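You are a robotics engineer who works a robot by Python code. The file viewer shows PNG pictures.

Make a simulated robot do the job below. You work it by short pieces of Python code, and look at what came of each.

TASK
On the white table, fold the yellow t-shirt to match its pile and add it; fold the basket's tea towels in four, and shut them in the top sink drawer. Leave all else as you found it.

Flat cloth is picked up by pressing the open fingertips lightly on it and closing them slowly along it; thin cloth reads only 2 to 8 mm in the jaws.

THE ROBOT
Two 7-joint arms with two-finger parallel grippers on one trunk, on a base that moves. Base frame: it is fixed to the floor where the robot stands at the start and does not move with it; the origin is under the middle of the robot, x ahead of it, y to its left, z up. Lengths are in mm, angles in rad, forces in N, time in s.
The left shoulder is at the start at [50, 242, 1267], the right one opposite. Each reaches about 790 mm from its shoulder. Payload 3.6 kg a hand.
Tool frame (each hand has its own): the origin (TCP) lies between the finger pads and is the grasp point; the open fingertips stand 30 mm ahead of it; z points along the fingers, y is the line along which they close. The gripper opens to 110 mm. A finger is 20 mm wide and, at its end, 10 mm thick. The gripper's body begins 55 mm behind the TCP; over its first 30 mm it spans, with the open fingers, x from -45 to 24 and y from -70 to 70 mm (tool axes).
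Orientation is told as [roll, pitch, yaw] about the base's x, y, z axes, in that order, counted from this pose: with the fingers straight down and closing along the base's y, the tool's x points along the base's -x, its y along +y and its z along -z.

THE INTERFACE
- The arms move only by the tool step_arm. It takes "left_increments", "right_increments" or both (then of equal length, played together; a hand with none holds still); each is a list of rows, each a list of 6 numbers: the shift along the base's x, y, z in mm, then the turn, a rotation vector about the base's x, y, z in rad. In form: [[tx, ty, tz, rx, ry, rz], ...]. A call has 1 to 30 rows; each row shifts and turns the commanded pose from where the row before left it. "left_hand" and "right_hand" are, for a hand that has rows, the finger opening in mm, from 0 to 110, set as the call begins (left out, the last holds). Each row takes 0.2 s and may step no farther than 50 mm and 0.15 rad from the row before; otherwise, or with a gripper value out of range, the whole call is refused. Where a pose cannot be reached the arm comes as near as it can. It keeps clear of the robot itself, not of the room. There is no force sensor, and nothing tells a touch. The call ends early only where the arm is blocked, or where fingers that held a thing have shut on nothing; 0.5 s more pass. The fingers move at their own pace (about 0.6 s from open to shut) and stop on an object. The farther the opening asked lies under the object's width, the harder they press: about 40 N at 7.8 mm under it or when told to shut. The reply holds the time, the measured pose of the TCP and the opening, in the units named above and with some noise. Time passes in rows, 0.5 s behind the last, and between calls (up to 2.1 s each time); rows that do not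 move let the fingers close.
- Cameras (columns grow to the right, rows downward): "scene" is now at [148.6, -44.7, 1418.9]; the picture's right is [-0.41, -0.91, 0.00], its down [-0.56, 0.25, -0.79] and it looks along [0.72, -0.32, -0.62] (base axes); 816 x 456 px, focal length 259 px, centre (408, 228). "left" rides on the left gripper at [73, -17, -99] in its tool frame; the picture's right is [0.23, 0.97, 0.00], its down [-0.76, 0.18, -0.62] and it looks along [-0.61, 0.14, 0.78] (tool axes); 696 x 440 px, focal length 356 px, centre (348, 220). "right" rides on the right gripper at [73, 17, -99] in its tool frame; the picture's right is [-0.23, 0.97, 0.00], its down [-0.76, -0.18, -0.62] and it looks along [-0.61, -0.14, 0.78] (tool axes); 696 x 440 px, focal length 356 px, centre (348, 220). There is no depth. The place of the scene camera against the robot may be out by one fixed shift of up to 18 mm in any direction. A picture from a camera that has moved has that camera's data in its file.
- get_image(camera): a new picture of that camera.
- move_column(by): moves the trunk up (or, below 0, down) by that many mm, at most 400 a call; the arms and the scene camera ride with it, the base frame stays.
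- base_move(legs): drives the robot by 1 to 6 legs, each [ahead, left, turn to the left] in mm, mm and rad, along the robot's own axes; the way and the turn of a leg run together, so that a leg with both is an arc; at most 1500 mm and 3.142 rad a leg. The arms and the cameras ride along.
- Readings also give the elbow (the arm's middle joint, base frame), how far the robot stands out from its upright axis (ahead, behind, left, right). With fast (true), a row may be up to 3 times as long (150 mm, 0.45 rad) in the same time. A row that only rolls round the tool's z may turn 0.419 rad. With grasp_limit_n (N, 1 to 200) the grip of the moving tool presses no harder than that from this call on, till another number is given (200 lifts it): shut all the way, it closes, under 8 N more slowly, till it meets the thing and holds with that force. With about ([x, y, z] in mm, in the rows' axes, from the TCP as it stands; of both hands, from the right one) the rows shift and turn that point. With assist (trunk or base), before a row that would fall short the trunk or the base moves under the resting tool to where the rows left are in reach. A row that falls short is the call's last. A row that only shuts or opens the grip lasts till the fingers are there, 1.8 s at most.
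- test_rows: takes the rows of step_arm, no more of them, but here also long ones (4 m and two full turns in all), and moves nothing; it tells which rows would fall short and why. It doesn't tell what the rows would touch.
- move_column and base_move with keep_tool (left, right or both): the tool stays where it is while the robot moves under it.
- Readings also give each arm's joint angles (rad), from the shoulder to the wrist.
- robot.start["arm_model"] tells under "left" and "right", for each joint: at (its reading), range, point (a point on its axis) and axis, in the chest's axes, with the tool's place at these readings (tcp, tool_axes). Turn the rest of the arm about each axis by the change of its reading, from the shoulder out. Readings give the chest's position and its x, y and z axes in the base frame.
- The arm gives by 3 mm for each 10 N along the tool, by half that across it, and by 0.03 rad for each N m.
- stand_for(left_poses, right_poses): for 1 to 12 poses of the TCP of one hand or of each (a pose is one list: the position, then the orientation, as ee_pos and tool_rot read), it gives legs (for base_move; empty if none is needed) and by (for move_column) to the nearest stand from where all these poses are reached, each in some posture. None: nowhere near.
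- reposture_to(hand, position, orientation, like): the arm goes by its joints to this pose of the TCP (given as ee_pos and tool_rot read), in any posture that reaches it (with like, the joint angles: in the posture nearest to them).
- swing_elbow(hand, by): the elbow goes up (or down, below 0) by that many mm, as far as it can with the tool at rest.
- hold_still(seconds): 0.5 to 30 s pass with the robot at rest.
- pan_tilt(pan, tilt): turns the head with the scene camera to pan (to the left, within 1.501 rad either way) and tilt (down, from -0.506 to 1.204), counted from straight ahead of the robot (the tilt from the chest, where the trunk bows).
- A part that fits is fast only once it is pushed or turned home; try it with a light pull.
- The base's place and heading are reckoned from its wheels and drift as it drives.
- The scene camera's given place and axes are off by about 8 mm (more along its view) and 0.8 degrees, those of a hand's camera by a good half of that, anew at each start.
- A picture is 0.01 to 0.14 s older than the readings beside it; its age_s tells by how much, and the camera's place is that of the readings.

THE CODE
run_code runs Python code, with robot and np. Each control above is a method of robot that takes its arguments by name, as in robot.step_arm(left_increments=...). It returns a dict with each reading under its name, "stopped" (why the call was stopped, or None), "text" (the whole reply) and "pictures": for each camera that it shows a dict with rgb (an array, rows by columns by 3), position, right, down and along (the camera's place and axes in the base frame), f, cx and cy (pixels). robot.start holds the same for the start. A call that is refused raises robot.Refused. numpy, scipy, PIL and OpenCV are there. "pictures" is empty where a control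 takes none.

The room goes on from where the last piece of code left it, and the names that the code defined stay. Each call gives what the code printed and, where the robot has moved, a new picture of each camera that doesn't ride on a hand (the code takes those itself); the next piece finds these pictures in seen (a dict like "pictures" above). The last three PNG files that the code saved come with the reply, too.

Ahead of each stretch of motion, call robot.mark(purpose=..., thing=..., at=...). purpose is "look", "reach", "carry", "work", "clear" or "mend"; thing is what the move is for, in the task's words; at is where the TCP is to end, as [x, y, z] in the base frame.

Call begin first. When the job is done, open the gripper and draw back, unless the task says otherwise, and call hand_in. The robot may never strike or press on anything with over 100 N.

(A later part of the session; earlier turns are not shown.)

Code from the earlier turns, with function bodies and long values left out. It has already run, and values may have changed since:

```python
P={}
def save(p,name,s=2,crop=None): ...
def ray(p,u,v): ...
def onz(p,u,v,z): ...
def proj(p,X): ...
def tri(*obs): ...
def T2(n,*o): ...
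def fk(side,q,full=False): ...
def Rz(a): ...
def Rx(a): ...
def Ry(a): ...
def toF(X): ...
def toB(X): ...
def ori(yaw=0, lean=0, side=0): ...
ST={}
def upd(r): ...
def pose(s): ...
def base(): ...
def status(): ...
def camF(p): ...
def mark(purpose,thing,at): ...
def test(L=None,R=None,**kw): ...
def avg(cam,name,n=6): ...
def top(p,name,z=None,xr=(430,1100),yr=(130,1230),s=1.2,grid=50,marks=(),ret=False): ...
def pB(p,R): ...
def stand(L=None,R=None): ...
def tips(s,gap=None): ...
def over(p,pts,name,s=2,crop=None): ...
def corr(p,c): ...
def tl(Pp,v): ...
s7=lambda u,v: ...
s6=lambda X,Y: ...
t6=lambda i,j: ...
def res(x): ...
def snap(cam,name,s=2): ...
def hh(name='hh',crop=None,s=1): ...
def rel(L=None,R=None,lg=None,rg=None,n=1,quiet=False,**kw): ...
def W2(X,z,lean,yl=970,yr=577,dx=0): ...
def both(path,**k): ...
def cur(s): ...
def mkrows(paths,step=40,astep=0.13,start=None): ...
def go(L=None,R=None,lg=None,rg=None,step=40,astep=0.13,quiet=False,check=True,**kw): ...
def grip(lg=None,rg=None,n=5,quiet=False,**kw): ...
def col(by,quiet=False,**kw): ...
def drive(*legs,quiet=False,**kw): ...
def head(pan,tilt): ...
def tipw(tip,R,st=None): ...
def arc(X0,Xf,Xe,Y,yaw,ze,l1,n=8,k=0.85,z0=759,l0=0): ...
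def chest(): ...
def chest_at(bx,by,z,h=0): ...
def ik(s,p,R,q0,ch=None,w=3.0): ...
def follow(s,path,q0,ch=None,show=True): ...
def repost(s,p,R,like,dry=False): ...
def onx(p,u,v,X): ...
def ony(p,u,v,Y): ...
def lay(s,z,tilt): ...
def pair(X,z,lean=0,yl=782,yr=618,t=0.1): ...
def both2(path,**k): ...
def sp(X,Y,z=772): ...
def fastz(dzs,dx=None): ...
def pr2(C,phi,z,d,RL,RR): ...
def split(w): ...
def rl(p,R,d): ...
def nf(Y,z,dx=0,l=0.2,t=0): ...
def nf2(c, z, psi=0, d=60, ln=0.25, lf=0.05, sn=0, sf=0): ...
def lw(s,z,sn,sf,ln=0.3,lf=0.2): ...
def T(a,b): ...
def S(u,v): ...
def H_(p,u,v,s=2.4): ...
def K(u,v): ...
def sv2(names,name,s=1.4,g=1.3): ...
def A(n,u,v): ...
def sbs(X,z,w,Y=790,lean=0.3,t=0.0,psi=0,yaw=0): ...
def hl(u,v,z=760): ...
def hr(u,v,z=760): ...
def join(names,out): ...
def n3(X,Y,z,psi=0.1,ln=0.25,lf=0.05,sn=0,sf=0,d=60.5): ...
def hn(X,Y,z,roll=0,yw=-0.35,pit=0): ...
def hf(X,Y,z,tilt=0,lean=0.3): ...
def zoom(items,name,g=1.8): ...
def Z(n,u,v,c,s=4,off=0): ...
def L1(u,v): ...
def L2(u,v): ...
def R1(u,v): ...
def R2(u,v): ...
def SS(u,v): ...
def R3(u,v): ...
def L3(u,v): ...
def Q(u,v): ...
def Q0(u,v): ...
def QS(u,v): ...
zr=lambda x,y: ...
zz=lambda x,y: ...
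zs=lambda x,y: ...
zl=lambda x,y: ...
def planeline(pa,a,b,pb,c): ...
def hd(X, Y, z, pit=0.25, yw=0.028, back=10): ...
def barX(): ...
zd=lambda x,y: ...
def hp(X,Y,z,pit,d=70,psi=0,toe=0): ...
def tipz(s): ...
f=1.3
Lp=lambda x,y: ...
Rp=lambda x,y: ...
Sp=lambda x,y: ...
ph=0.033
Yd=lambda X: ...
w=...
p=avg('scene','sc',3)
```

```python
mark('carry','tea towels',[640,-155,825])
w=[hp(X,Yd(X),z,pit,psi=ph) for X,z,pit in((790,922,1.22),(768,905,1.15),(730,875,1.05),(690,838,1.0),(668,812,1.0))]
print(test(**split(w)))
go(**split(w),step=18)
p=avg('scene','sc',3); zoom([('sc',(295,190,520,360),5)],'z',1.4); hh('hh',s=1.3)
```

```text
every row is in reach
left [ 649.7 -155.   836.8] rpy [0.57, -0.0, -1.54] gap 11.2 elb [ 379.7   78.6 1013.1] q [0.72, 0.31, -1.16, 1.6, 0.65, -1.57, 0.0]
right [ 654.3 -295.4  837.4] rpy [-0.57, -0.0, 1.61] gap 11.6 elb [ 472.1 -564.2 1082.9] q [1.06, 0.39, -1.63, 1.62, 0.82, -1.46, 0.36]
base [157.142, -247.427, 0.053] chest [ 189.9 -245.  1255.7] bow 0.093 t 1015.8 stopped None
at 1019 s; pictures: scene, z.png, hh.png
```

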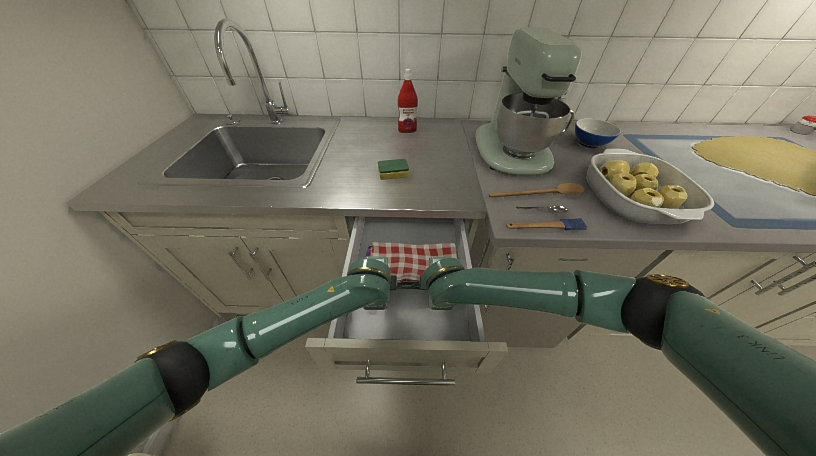

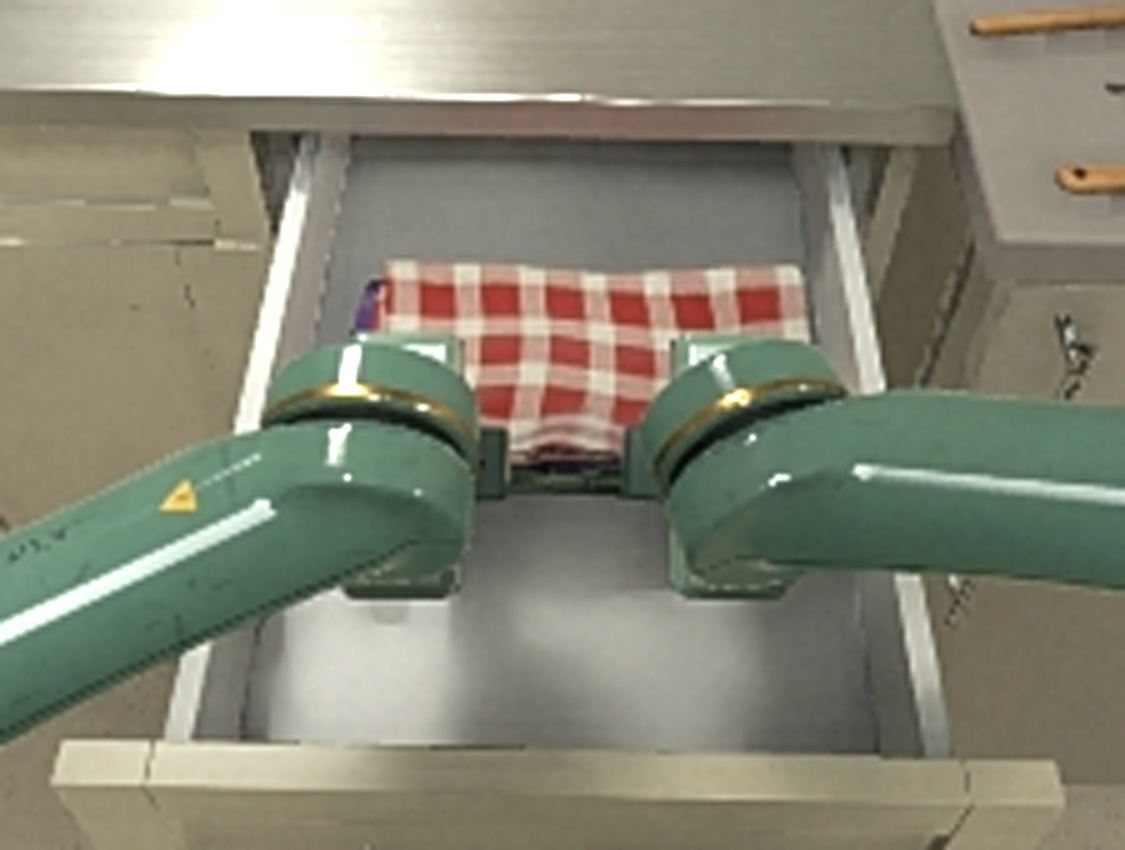

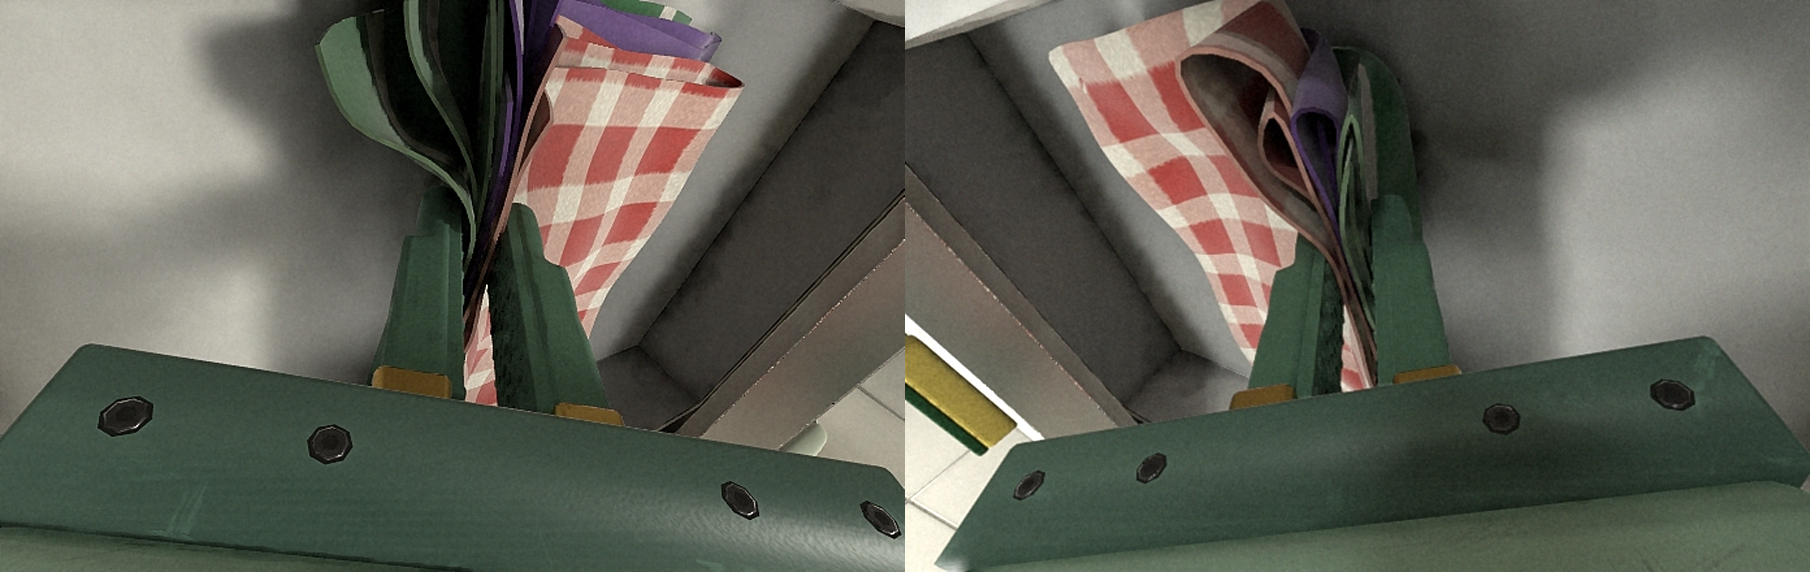

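```python
go(**split([hp(654,Yd(654),790,1.0,psi=ph)]),step=12,quiet=True)
mark('clear','tea towels',[590,-155,935])
grip(34,34,n=4,quiet=True)
hh('hh',s=1.3)
w=[hp(632,Yd(632),824,1.0,psi=ph),hp(612,Yd(612),900,1.0,psi=ph)]
go(**split(w),step=18)
avg('left','hl',2); avg('right','hr',2); zoom([('hl',(0,0,696,440),1.3),('hr',(0,0,696,440),1.3)],'z2',1.3)
```

```text
left [ 593.5 -157.5  925.4] rpy [0.57, -0.0, -1.54] gap 33.5 elb [ 363.6   87.9 1005. ] q [0.65, 0.34, -1.04, 2.0, 0.86, -2.07, 0.2]
right [ 597.4 -297.3  925.8] rpy [-0.57, -0.01, 1.61] gap 34.2 elb [ 474.6 -589.9 1102.1] q [1.11, 0.48, -1.56, 2.02, 1.06, -1.89, 0.59]
base [157.142, -247.427, 0.053] chest [ 189.4 -245.  1256.1] bow 0.093 t 1026.4 stopped None
at 1026 s; pictures: scene, hh.png, z2.png
```

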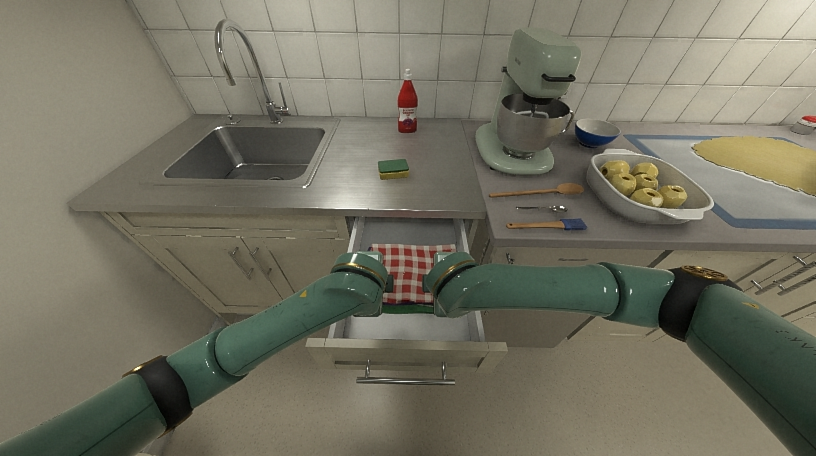

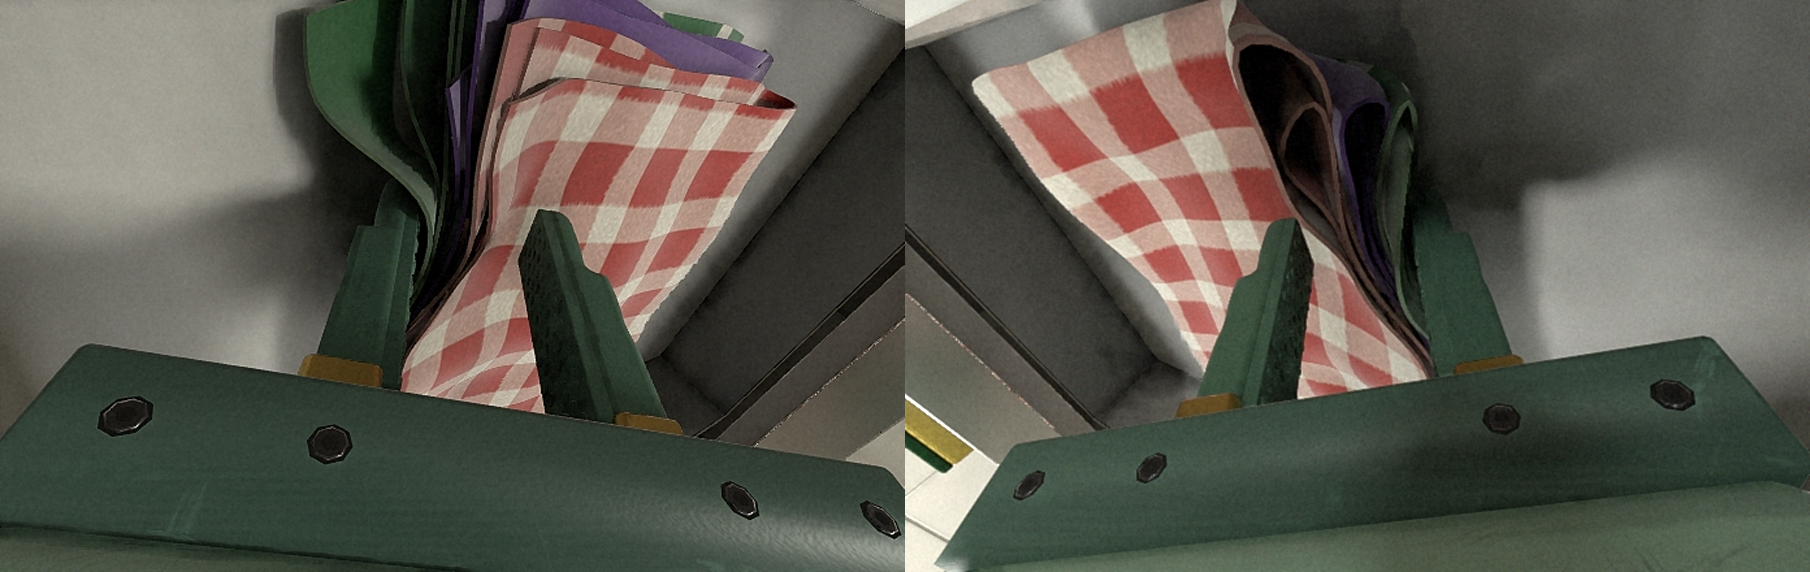

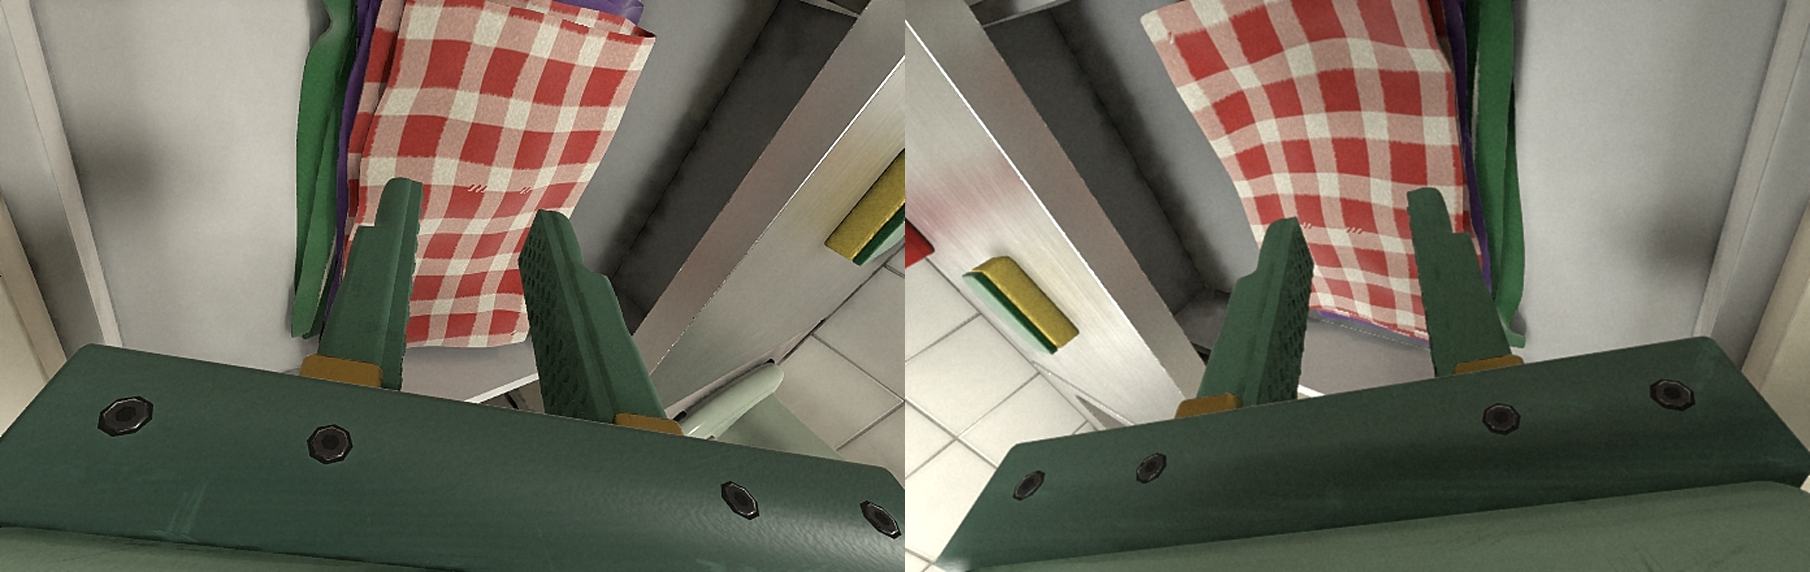

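```python
print('bar',hl(0,0,799))
b=base()
for pit in (0.9,1.05,1.2):
    L=[hp(560,-225,940,1.05,psi=ph)[0],hd(435,-190,900,pit=pit,yw=ph),hd(446,-190,799,pit=pit,yw=ph)]
    R=[tipw([570,-380,950],hp(0,0,0,1.0,psi=ph)[1][1]),tipw([540,-490,1000],hp(0,0,0,1.0,psi=ph)[1][1])]; R.append(R[-1])
    print(pit,test(L,R)[:260]); follow('left',L,ST['left_joint angles'])
```

```text
bar [ 505.7 -137.8  799. ]
0.9 left hand would fall short: row 2, 3 (row 2: the arm would meet the robot's body; short by 69.0 mm and 0.087 rad; another posture of the arm reaches the last pose; with assist the robot looks for a place from which the rows are in reach)
right hand would fall 
[ 543. -156.  966.] err 0 [0.53, 0.27, -0.92, 2.21, 1.11, -2.52, 0.39] elb [339.  66. 984.] wr [ 448. -159. 1131.]
[ 429. -190.  908.] err 0 [0.38, 0.34, -1.4, 2.3, 0.57, -2.4, 0.62] elb [283.  79. 965.] wr [ 311. -194. 1057.]
[ 440. -190.  807.] err 0 [0.49, 0.39, -1.6, 1.99, 0.35, -1.95, 0.64] elb [307.  94. 978.] wr [ 322. -194.  956.]
1.05 left hand would fall short: row 2, 3 (row 2: the arm would meet the robot's body; short by 55.0 mm and 0.0 rad; another posture of the arm reaches the last pose; with assist the robot looks for a place from which the rows are in reach)
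right hand would fall sh
[ 543. -156.  966.] err 0 [0.53, 0.27, -0.92, 2.21, 1.11, -2.52, 0.39] elb [339.  66. 984.] wr [ 448. -159. 1131.]
[ 430. -190.  909.] err 0 [0.33, 0.29, -1.25, 2.31, 0.79, -2.49, 0.58] elb [273.  65. 958.] wr [ 336. -193. 1073.]
[ 441. -190.  808.] err 0 [0.45, 0.38, -1.46, 2.01, 0.52, -1.95, 0.51] elb [299.  92. 974.] wr [ 347. -193.  972.]
1.2 left hand would fall short: row 2 (row 2: the arm would meet the robot's body; short by 32.0 mm and 0.035 rad; another posture of the arm reaches the last pose; with assist the robot looks for a place from which the rows are in reach)
right hand would fall sho
[ 543. -156.  966.] err 0 [0.53, 0.27, -0.92, 2.21, 1.11, -2.52, 0.39] elb [339.  66. 984.] wr [ 448. -159. 1131.]
[ 431. -190.  909.] err 0 [0.26, 0.21, -1.08, 2.28, 1.03, -2.65, 0.57] elb [260.  42. 951.] wr [ 363. -192. 1086.]
[ 442. -190.  808.] err 0 [0.39, 0.35, -1.3, 2.0, 0.68, -2.0, 0.39] elb [287.  83. 967.] wr [ 374. -192.  985.]
at 1026 s; pictures: scene
```

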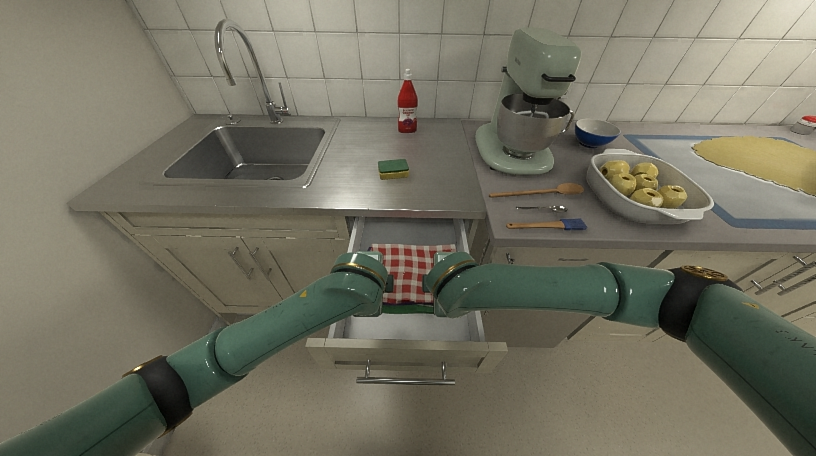

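```python
mark('reach','top sink drawer',[395,-230,850])
Rr=hp(0,0,0,1.0,psi=ph)[1][1]
L=[tipw([585,-128,925],Rz(ph)@ori(-np.pi/2,np.pi/2-0.75,0))]; R=[tipw([560,-500,990],Rr)]
print(test(L,R))
go(L,R,lg=44,quiet=True)
p=avg('scene','fin1',6); zoom([('fin1',(320,205,500,350),6)],'z',1.4)
drive([-168,-92,0])
p=avg('scene','fin2',6); zoom([('fin2',(275,175,465,325),6)],'z2',1.4); snap('left','hl',1.5)
```

```text
right hand would fall short: row 1 (row 1: joint 4 at its end (1 is at the shoulder); short by 23.0 mm and 0.0 rad; the last pose is in reach with the trunk moved by 50.0 mm; with assist the robot looks for a place from which the rows are in reach)
Traceback (most recent call last):
  File "code268", line 5, in <module>
    go(L,R,lg=44,quiet=True)
    ~~^^^^^^^^^^^^^^^^^^^^^^
  File "code22", line 24, in go
    if 'every row is in reach' not in t: raise RuntimeError(t)
                                         ^^^^^^^^^^^^^^^^^^^^^
RuntimeError: right hand would fall short: row 1 (row 1: joint 4 at its end (1 is at the shoulder); short by 23.0 mm and 0.0 rad; the last pose is in reach with the trunk moved by 50.0 mm; with assist the robot looks for a place from which the rows are in reach)
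at 1026 s; pictures: scene
```

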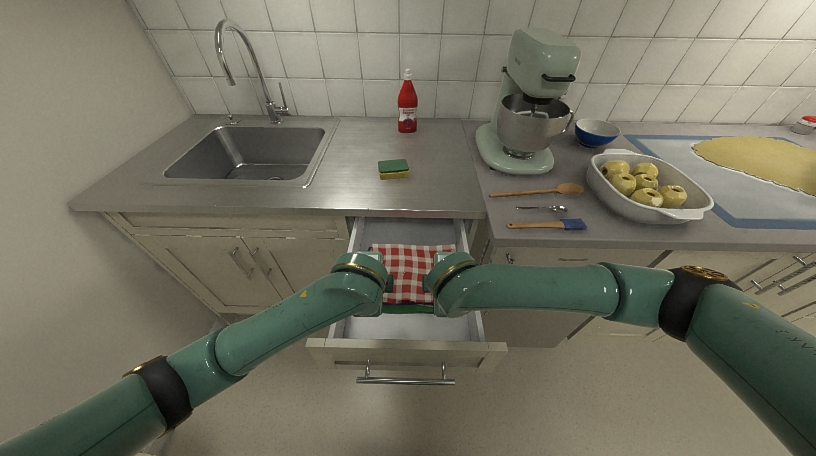

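```python
Rr=hp(0,0,0,1.2,psi=ph)[1][1]
R=[tipw([590,-490,960],Rr)]
print(test(L,R))
go(L,R,lg=44,quiet=True)
p=avg('scene','fin1',6); zoom([('fin1',(320,205,500,350),6)],'z',1.4)
drive([-168,-92,0])
p=avg('scene','fin2',6); zoom([('fin2',(275,175,465,325),6)],'z2',1.4); snap('left','hl',1.5)
```

```text
every row is in reach
left [ 395.8 -230.8  946.1] rpy [0.82, -0.0, -1.54] gap 43.5 elb [ 164.6   31.  1006. ] q [0.57, 0.5, -1.14, 2.23, 0.55, -1.98, 0.25]
right [ 411.8 -592.8  988.6] rpy [-0.37, -0.0, 1.61] gap 34.2 elb [ 210.5 -851.1 1190. ] q [1.2, 1.14, -1.39, 2.29, 1.42, -1.64, 0.12]
base [-9.875, -348.624, 0.054] chest [  21.7 -347.1 1256.1] bow 0.092 t 1030.2 stopped None
at 1030 s; pictures: scene, z.png, z2.png, hl.png
```

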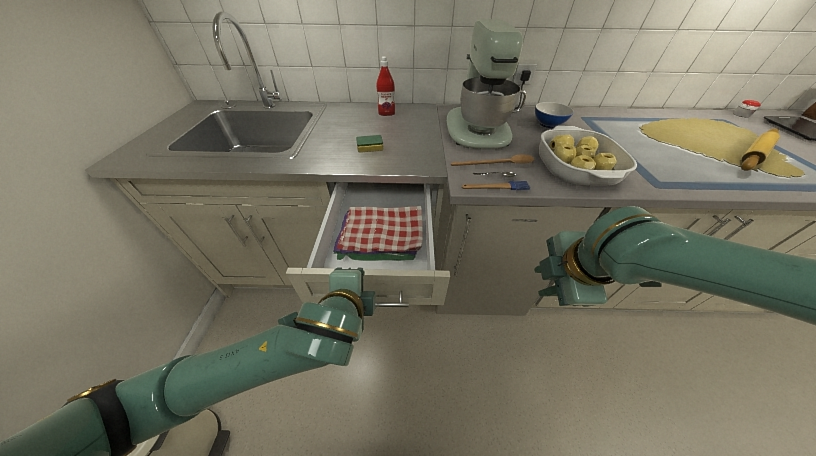

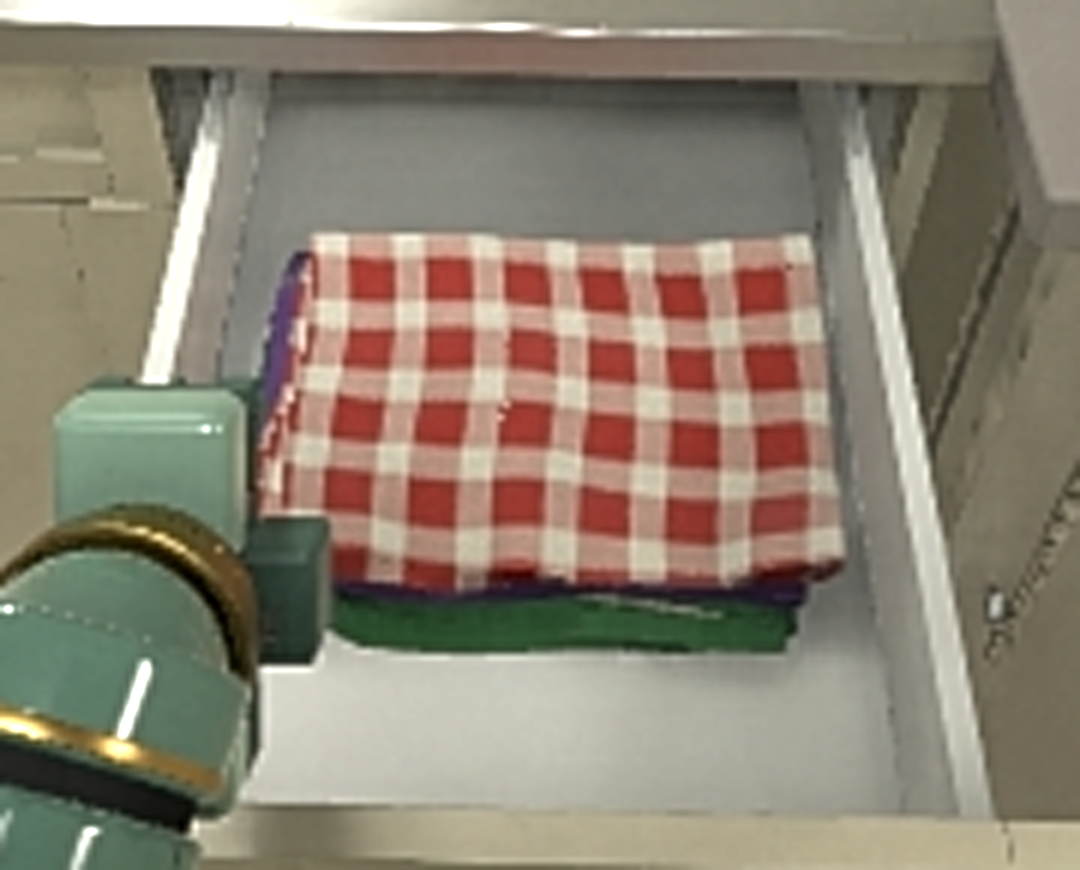

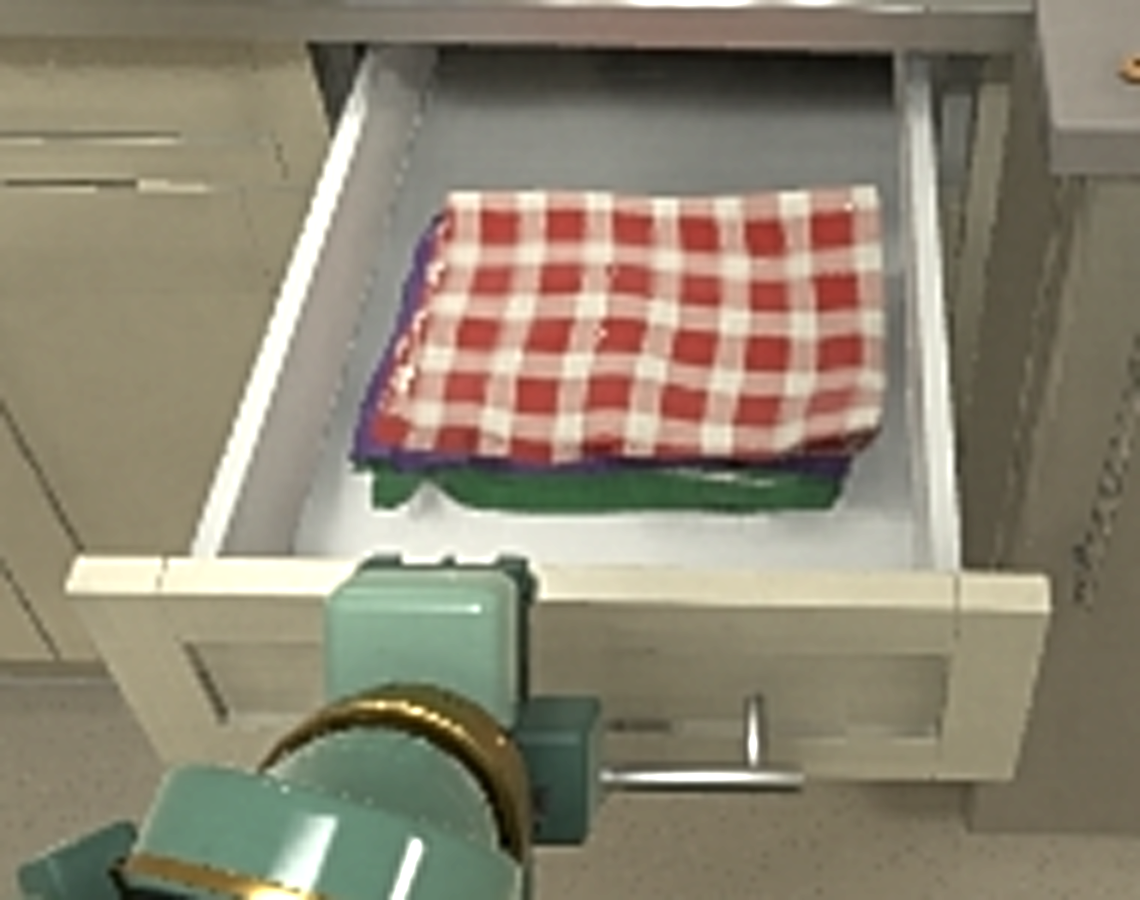

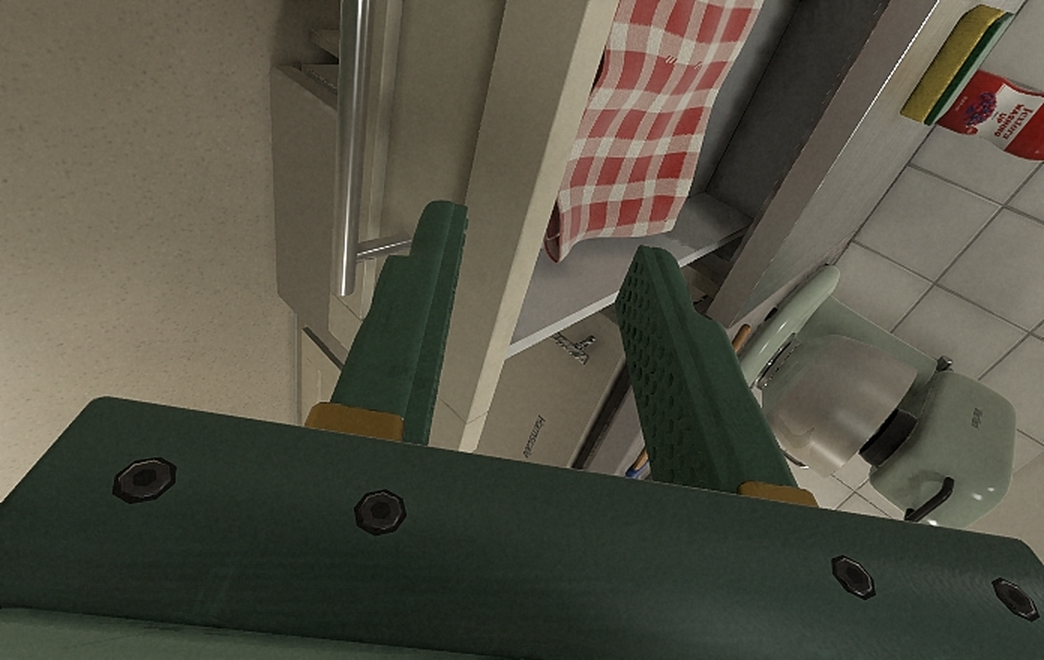

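```python
a=onz(P['hl'],356/1.5,0,799); b_=onz(P['hl'],345/1.5,291/1.5,799); print(a,b_, onz(P['fin2'],275+802/6,175+779/6,799))
Xb=(a[0]+b_[0])/2; Yb=b_[1]+100; print(Xb,Yb)
assert 430<Xb<460
mark('reach','top sink drawer',[Xb-10,Yb,801])
go([hd(Xb-55,Yb,850,pit=0.45,yw=ph),hd(Xb-45,Yb,808,pit=0.25,yw=ph)],None,step=30)
snap('left','hl2',1.5)
```

```text
[ 441.  -201.2  799. ] [ 444.5 -331.8  799. ] [ 452.2 -343.7  799. ]
442.7189340378851 -231.83882125586877
left [ 387.7 -231.8  810.1] rpy [1.32, 0.0, -1.53] gap 43.5 elb [131.5  12.3 982. ] q [0.47, 0.46, -1.54, 1.63, -0.53, -1.56, 0.76]
right [ 412.5 -592.3  988.4] rpy [-0.37, -0.0, 1.61] gap 34.2 elb [ 210.5 -851.1 1190. ] q [1.2, 1.14, -1.39, 2.29, 1.42, -1.64, 0.12]
base [-9.499, -348.382, 0.054] chest [  22.7 -346.5 1256. ] bow 0.093 t 1031.8 stopped None
at 1032 s; pictures: scene, hl2.png
```

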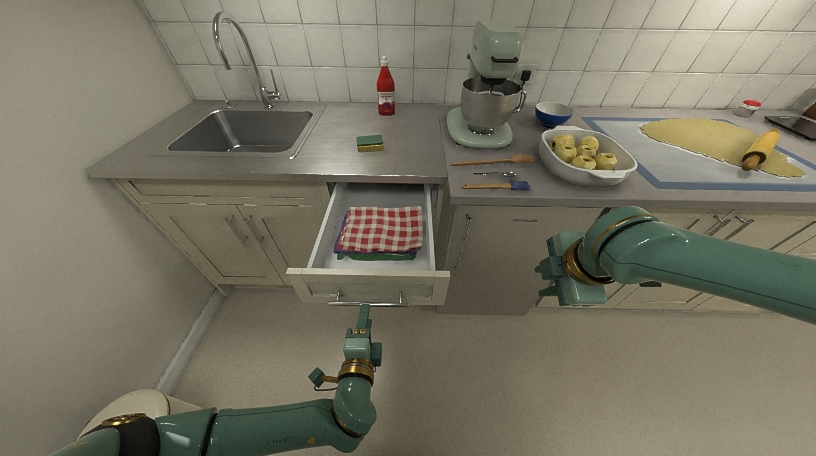

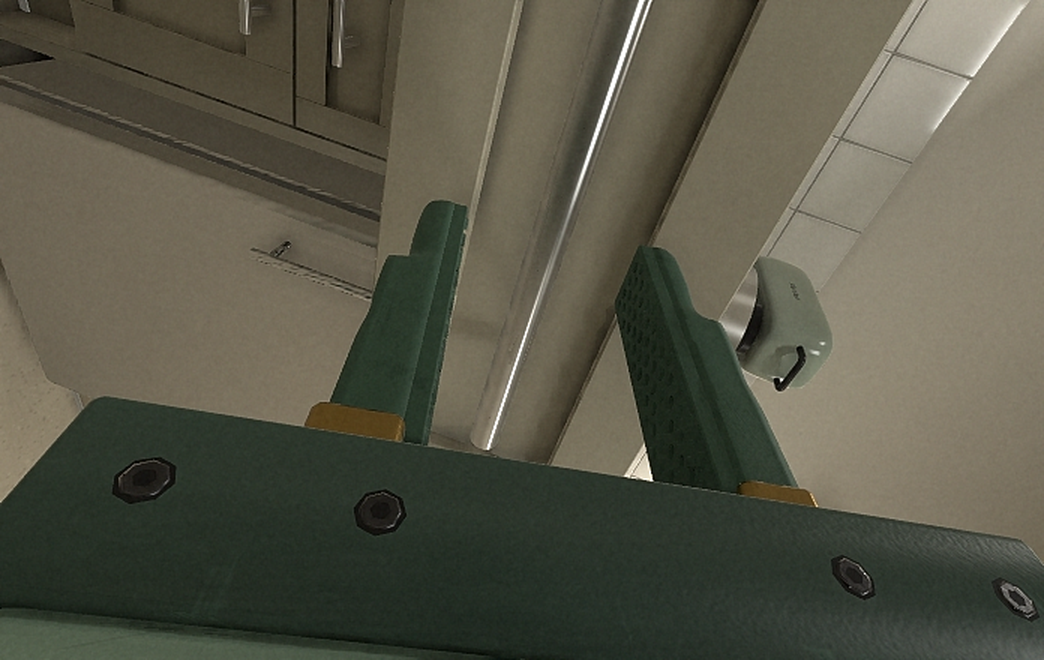

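```python
yd=0.028
go([hd(443,Yb,799,yw=yd)],None,step=20,quiet=True)
grip(0,None,n=5,grasp_limit_n=25)
x0,y0,z0=barX(); print(x0,y0,z0)
mark('work','top sink drawer',[843,-221,801])
go([hd(570,y0+(570-x0)*yd,799,yw=yd)],None,step=22,quiet=True); print(barX())
b=base(); d=Rz(-b[2])@Rz(yd)@np.array([232,0,0])
drive([d[0],d[1],0]); print(barX())
p=avg('scene','sc',3); zoom([('sc',(295,205,475,295),7)],'z',1.5); snap('left','hl2',1.5)
```

```text
left [ 434.3 -232.1  802.5] rpy [1.33, 0.01, -1.54] gap 11.7 elb [156.   -1.  986.9] q [0.55, 0.41, -1.52, 1.49, -0.52, -1.44, 0.75]
right [ 412.2 -592.3  988.4] rpy [-0.37, -0.0, 1.61] gap 34.2 elb [ 210.5 -851.1 1190. ] q [1.2, 1.14, -1.39, 2.29, 1.42, -1.64, 0.12]
base [-9.499, -348.382, 0.054] chest [  22.3 -346.5 1256. ] bow 0.093 t 1034.9 stopped None
444.0106009976222 -231.81638533261483 800.0765338905483
[ 570.9 -226.4  800.4]
left [ 791.4 -221.9  802.9] rpy [1.33, 0.01, -1.54] gap 11.7 elb [ 456.4  -44.8 1014.7] q [0.78, 0.23, -1.56, 1.05, -0.5, -1.13, 0.79]
right [ 643.1 -586.4  988.9] rpy [-0.37, -0.0, 1.61] gap 34.2 elb [ 442.2 -845.3 1190. ] q [1.2, 1.14, -1.39, 2.29, 1.42, -1.64, 0.12]
base [217.983, -341.386, 0.053] chest [ 253.1 -341.2 1255.6] bow 0.092 t 1044.9 stopped None
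[ 801.1 -221.6  800.5]
at 1045 s; pictures: scene, z.png, hl2.png
```

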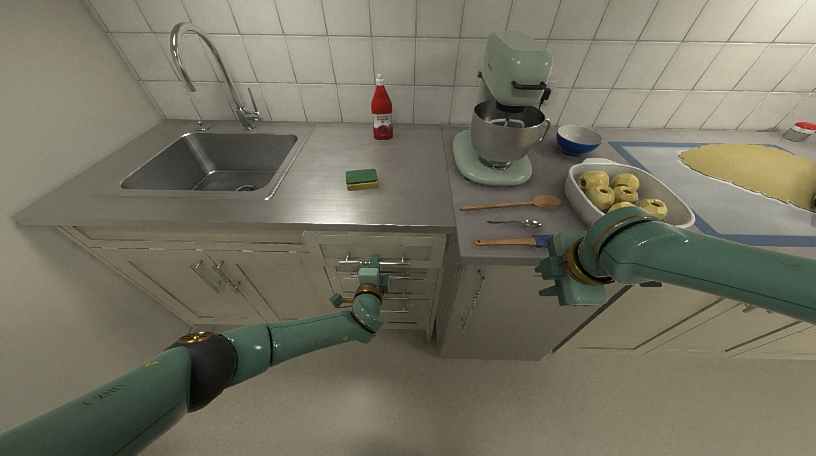

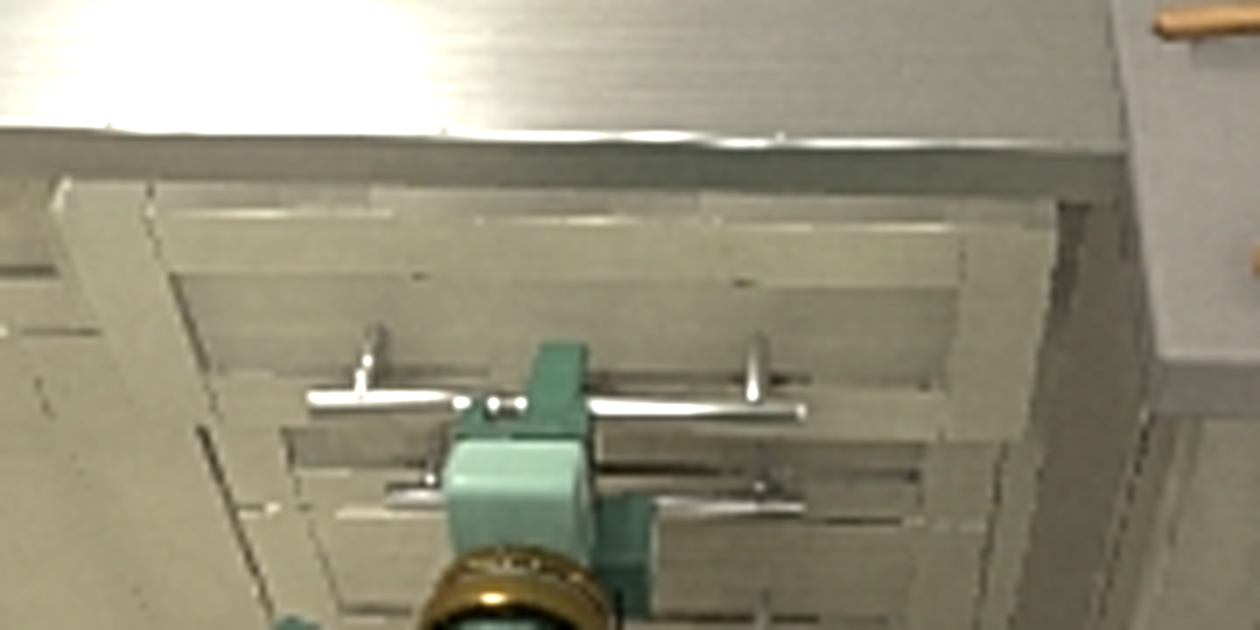

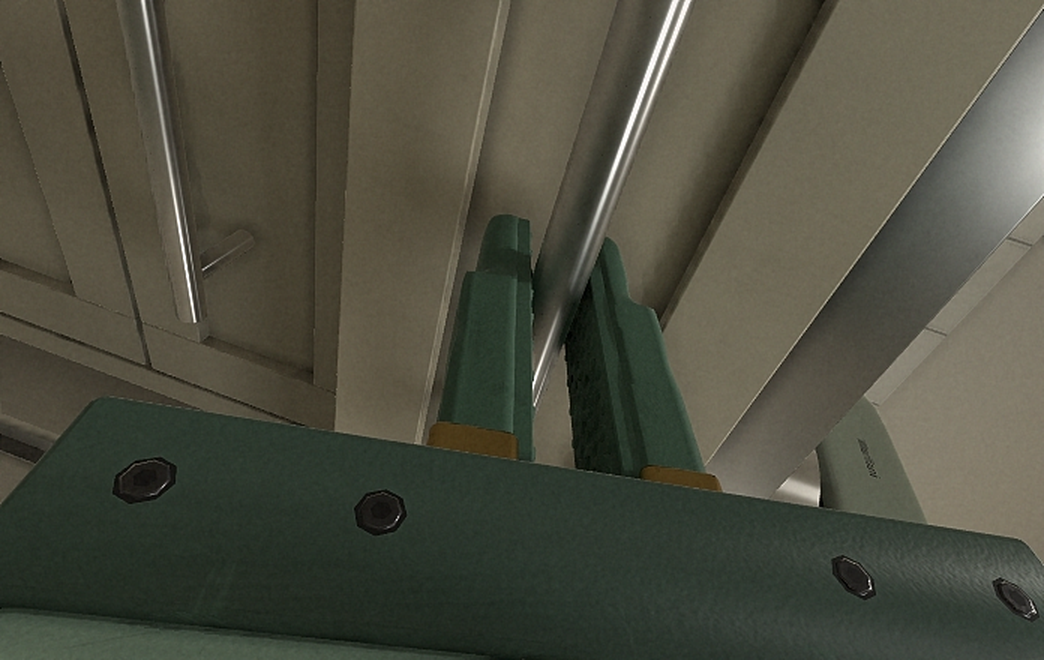

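```python
x0,y0,_=barX()
for X in (850,858,864,869,874):
    go([hd(X,y0+(X-x0)*yd,800,yw=yd)],None,step=14,quiet=True); bx=barX(); print(X,bx,ST['left_finger_gap'])
    if X-bx[0]>3.5: break
snap('left','hl2',1.5)
```

```text
850 [ 852.9 -219.6  800.7] 11.7
858 [ 853.2 -219.6  800.7] 11.7
at 1047 s; pictures: scene, hl2.png
```

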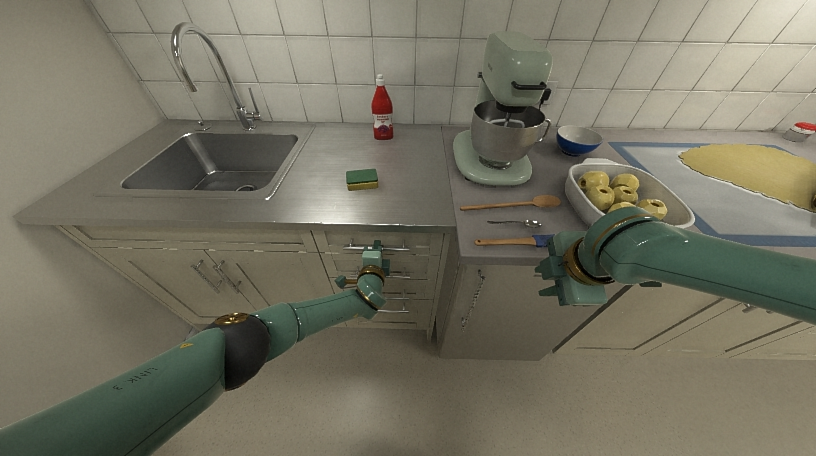

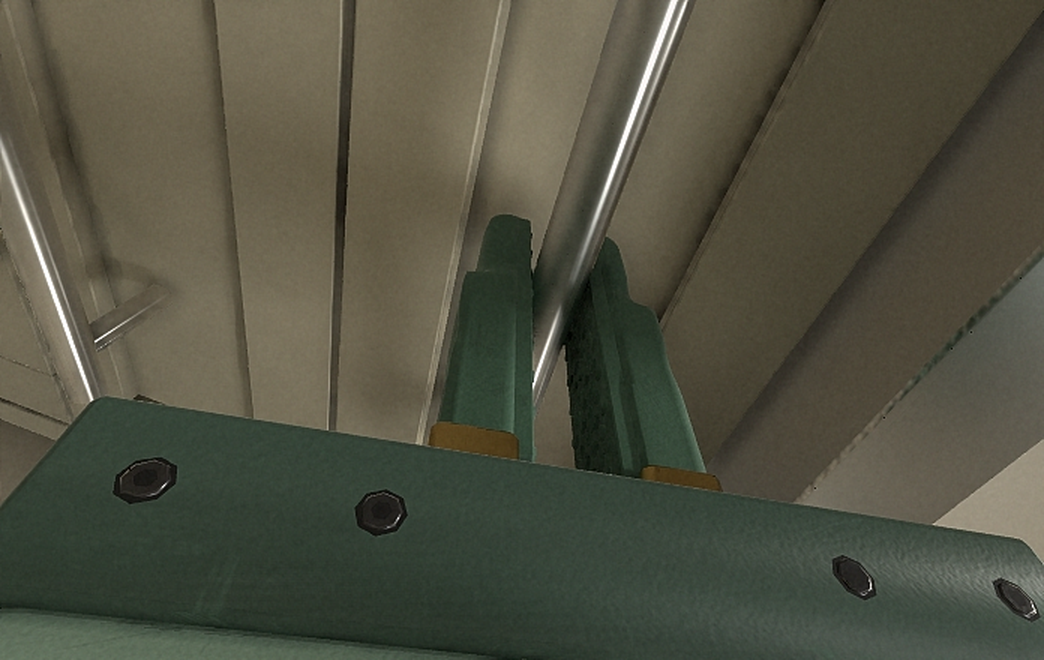

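```python
mark('clear','top sink drawer',[630,-150,900])
go([hd(853,-219.8,800,yw=yd)],None,lg=50,quiet=True,grasp_limit_n=200)
grip(50,None,n=2,quiet=True)
go([hd(790,-221,812,yw=yd),hd(640,-140,900,pit=0.4,yw=yd)],None,step=35)
p=avg('scene','end',8); zoom([('end',(295,205,475,295),7)],'z',1.6); save(p,'sc',1.5); snap('left','hl2',1.5)
```

```text
left [ 631.3 -140.   903.6] rpy [1.17, -0.0, -1.55] gap 49.6 elb [ 366.   119.5 1054.9] q [0.61, 0.84, -1.46, 2.13, -0.16, -1.52, 0.53]
right [ 643.8 -586.   988.4] rpy [-0.37, -0.0, 1.61] gap 34.2 elb [ 442.2 -845.3 1190. ] q [1.2, 1.14, -1.39, 2.29, 1.42, -1.64, 0.12]
base [217.884, -341.397, 0.053] chest [ 253.8 -340.6 1255.6] bow 0.093 t 1050.4 stopped None
at 1050 s; pictures: scene, z.png, sc.png, hl2.png
```

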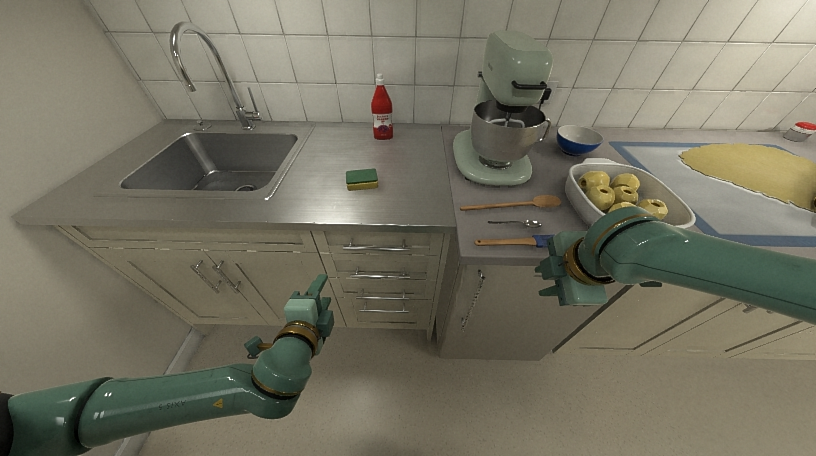

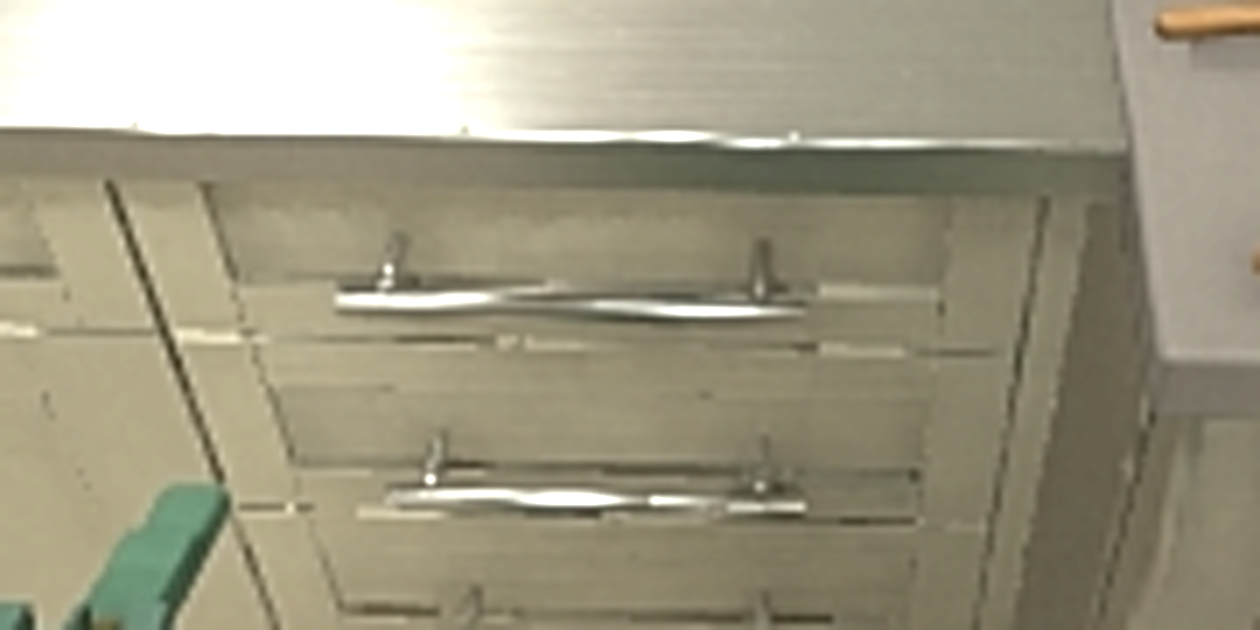

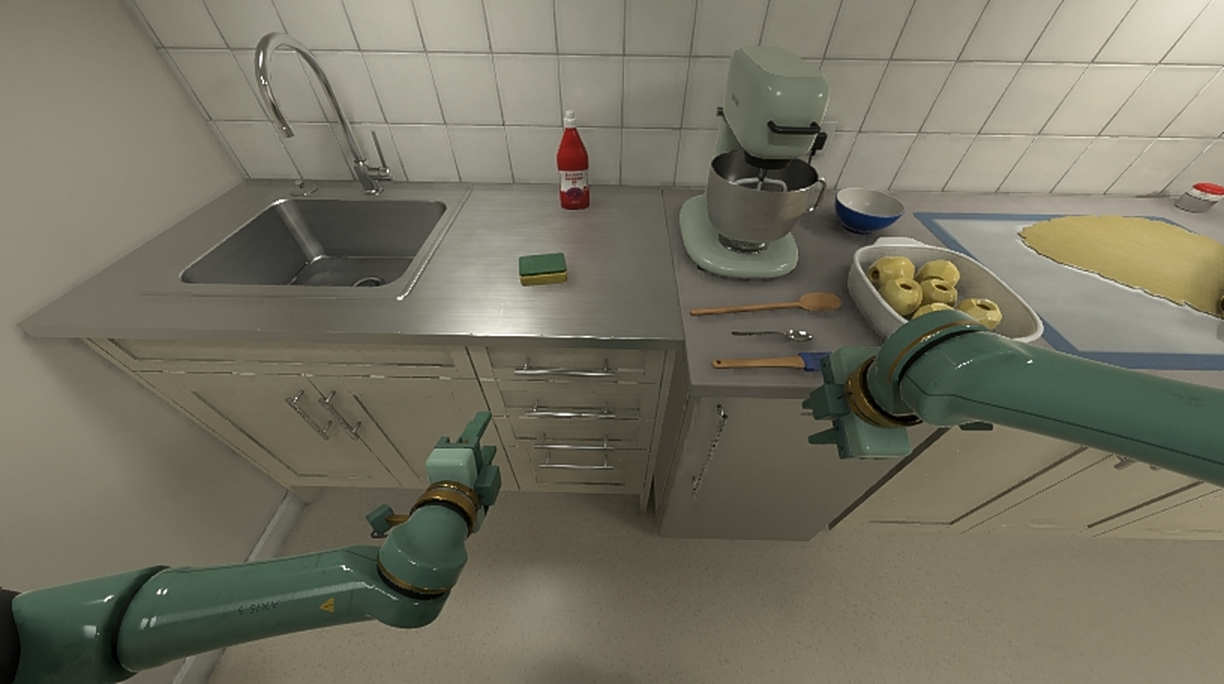

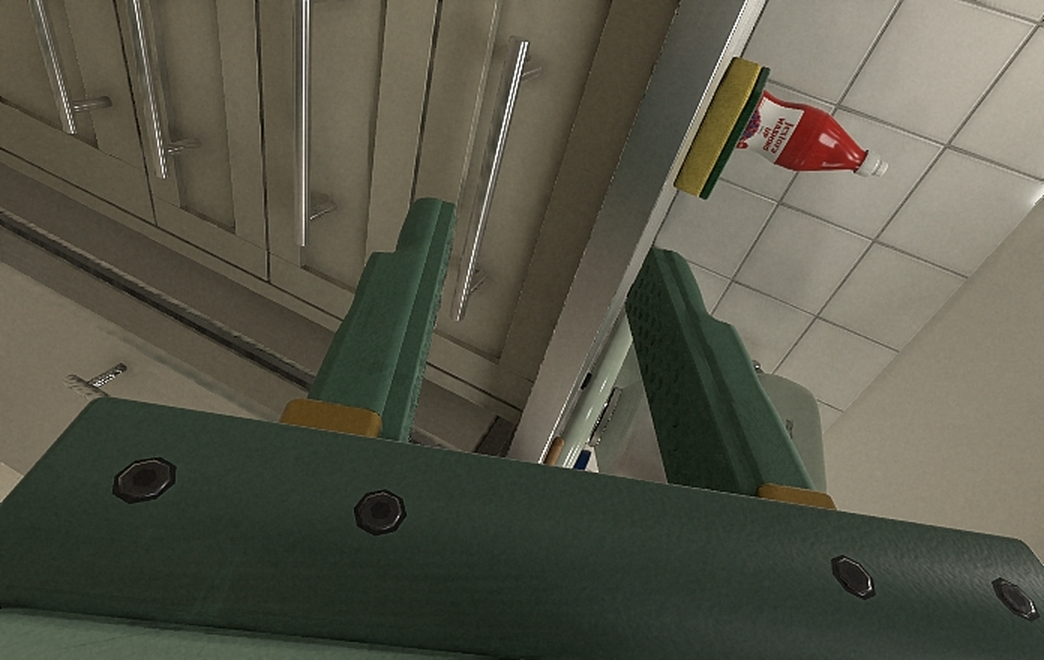

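Request:
hand_in()

```text
Handed in.
```

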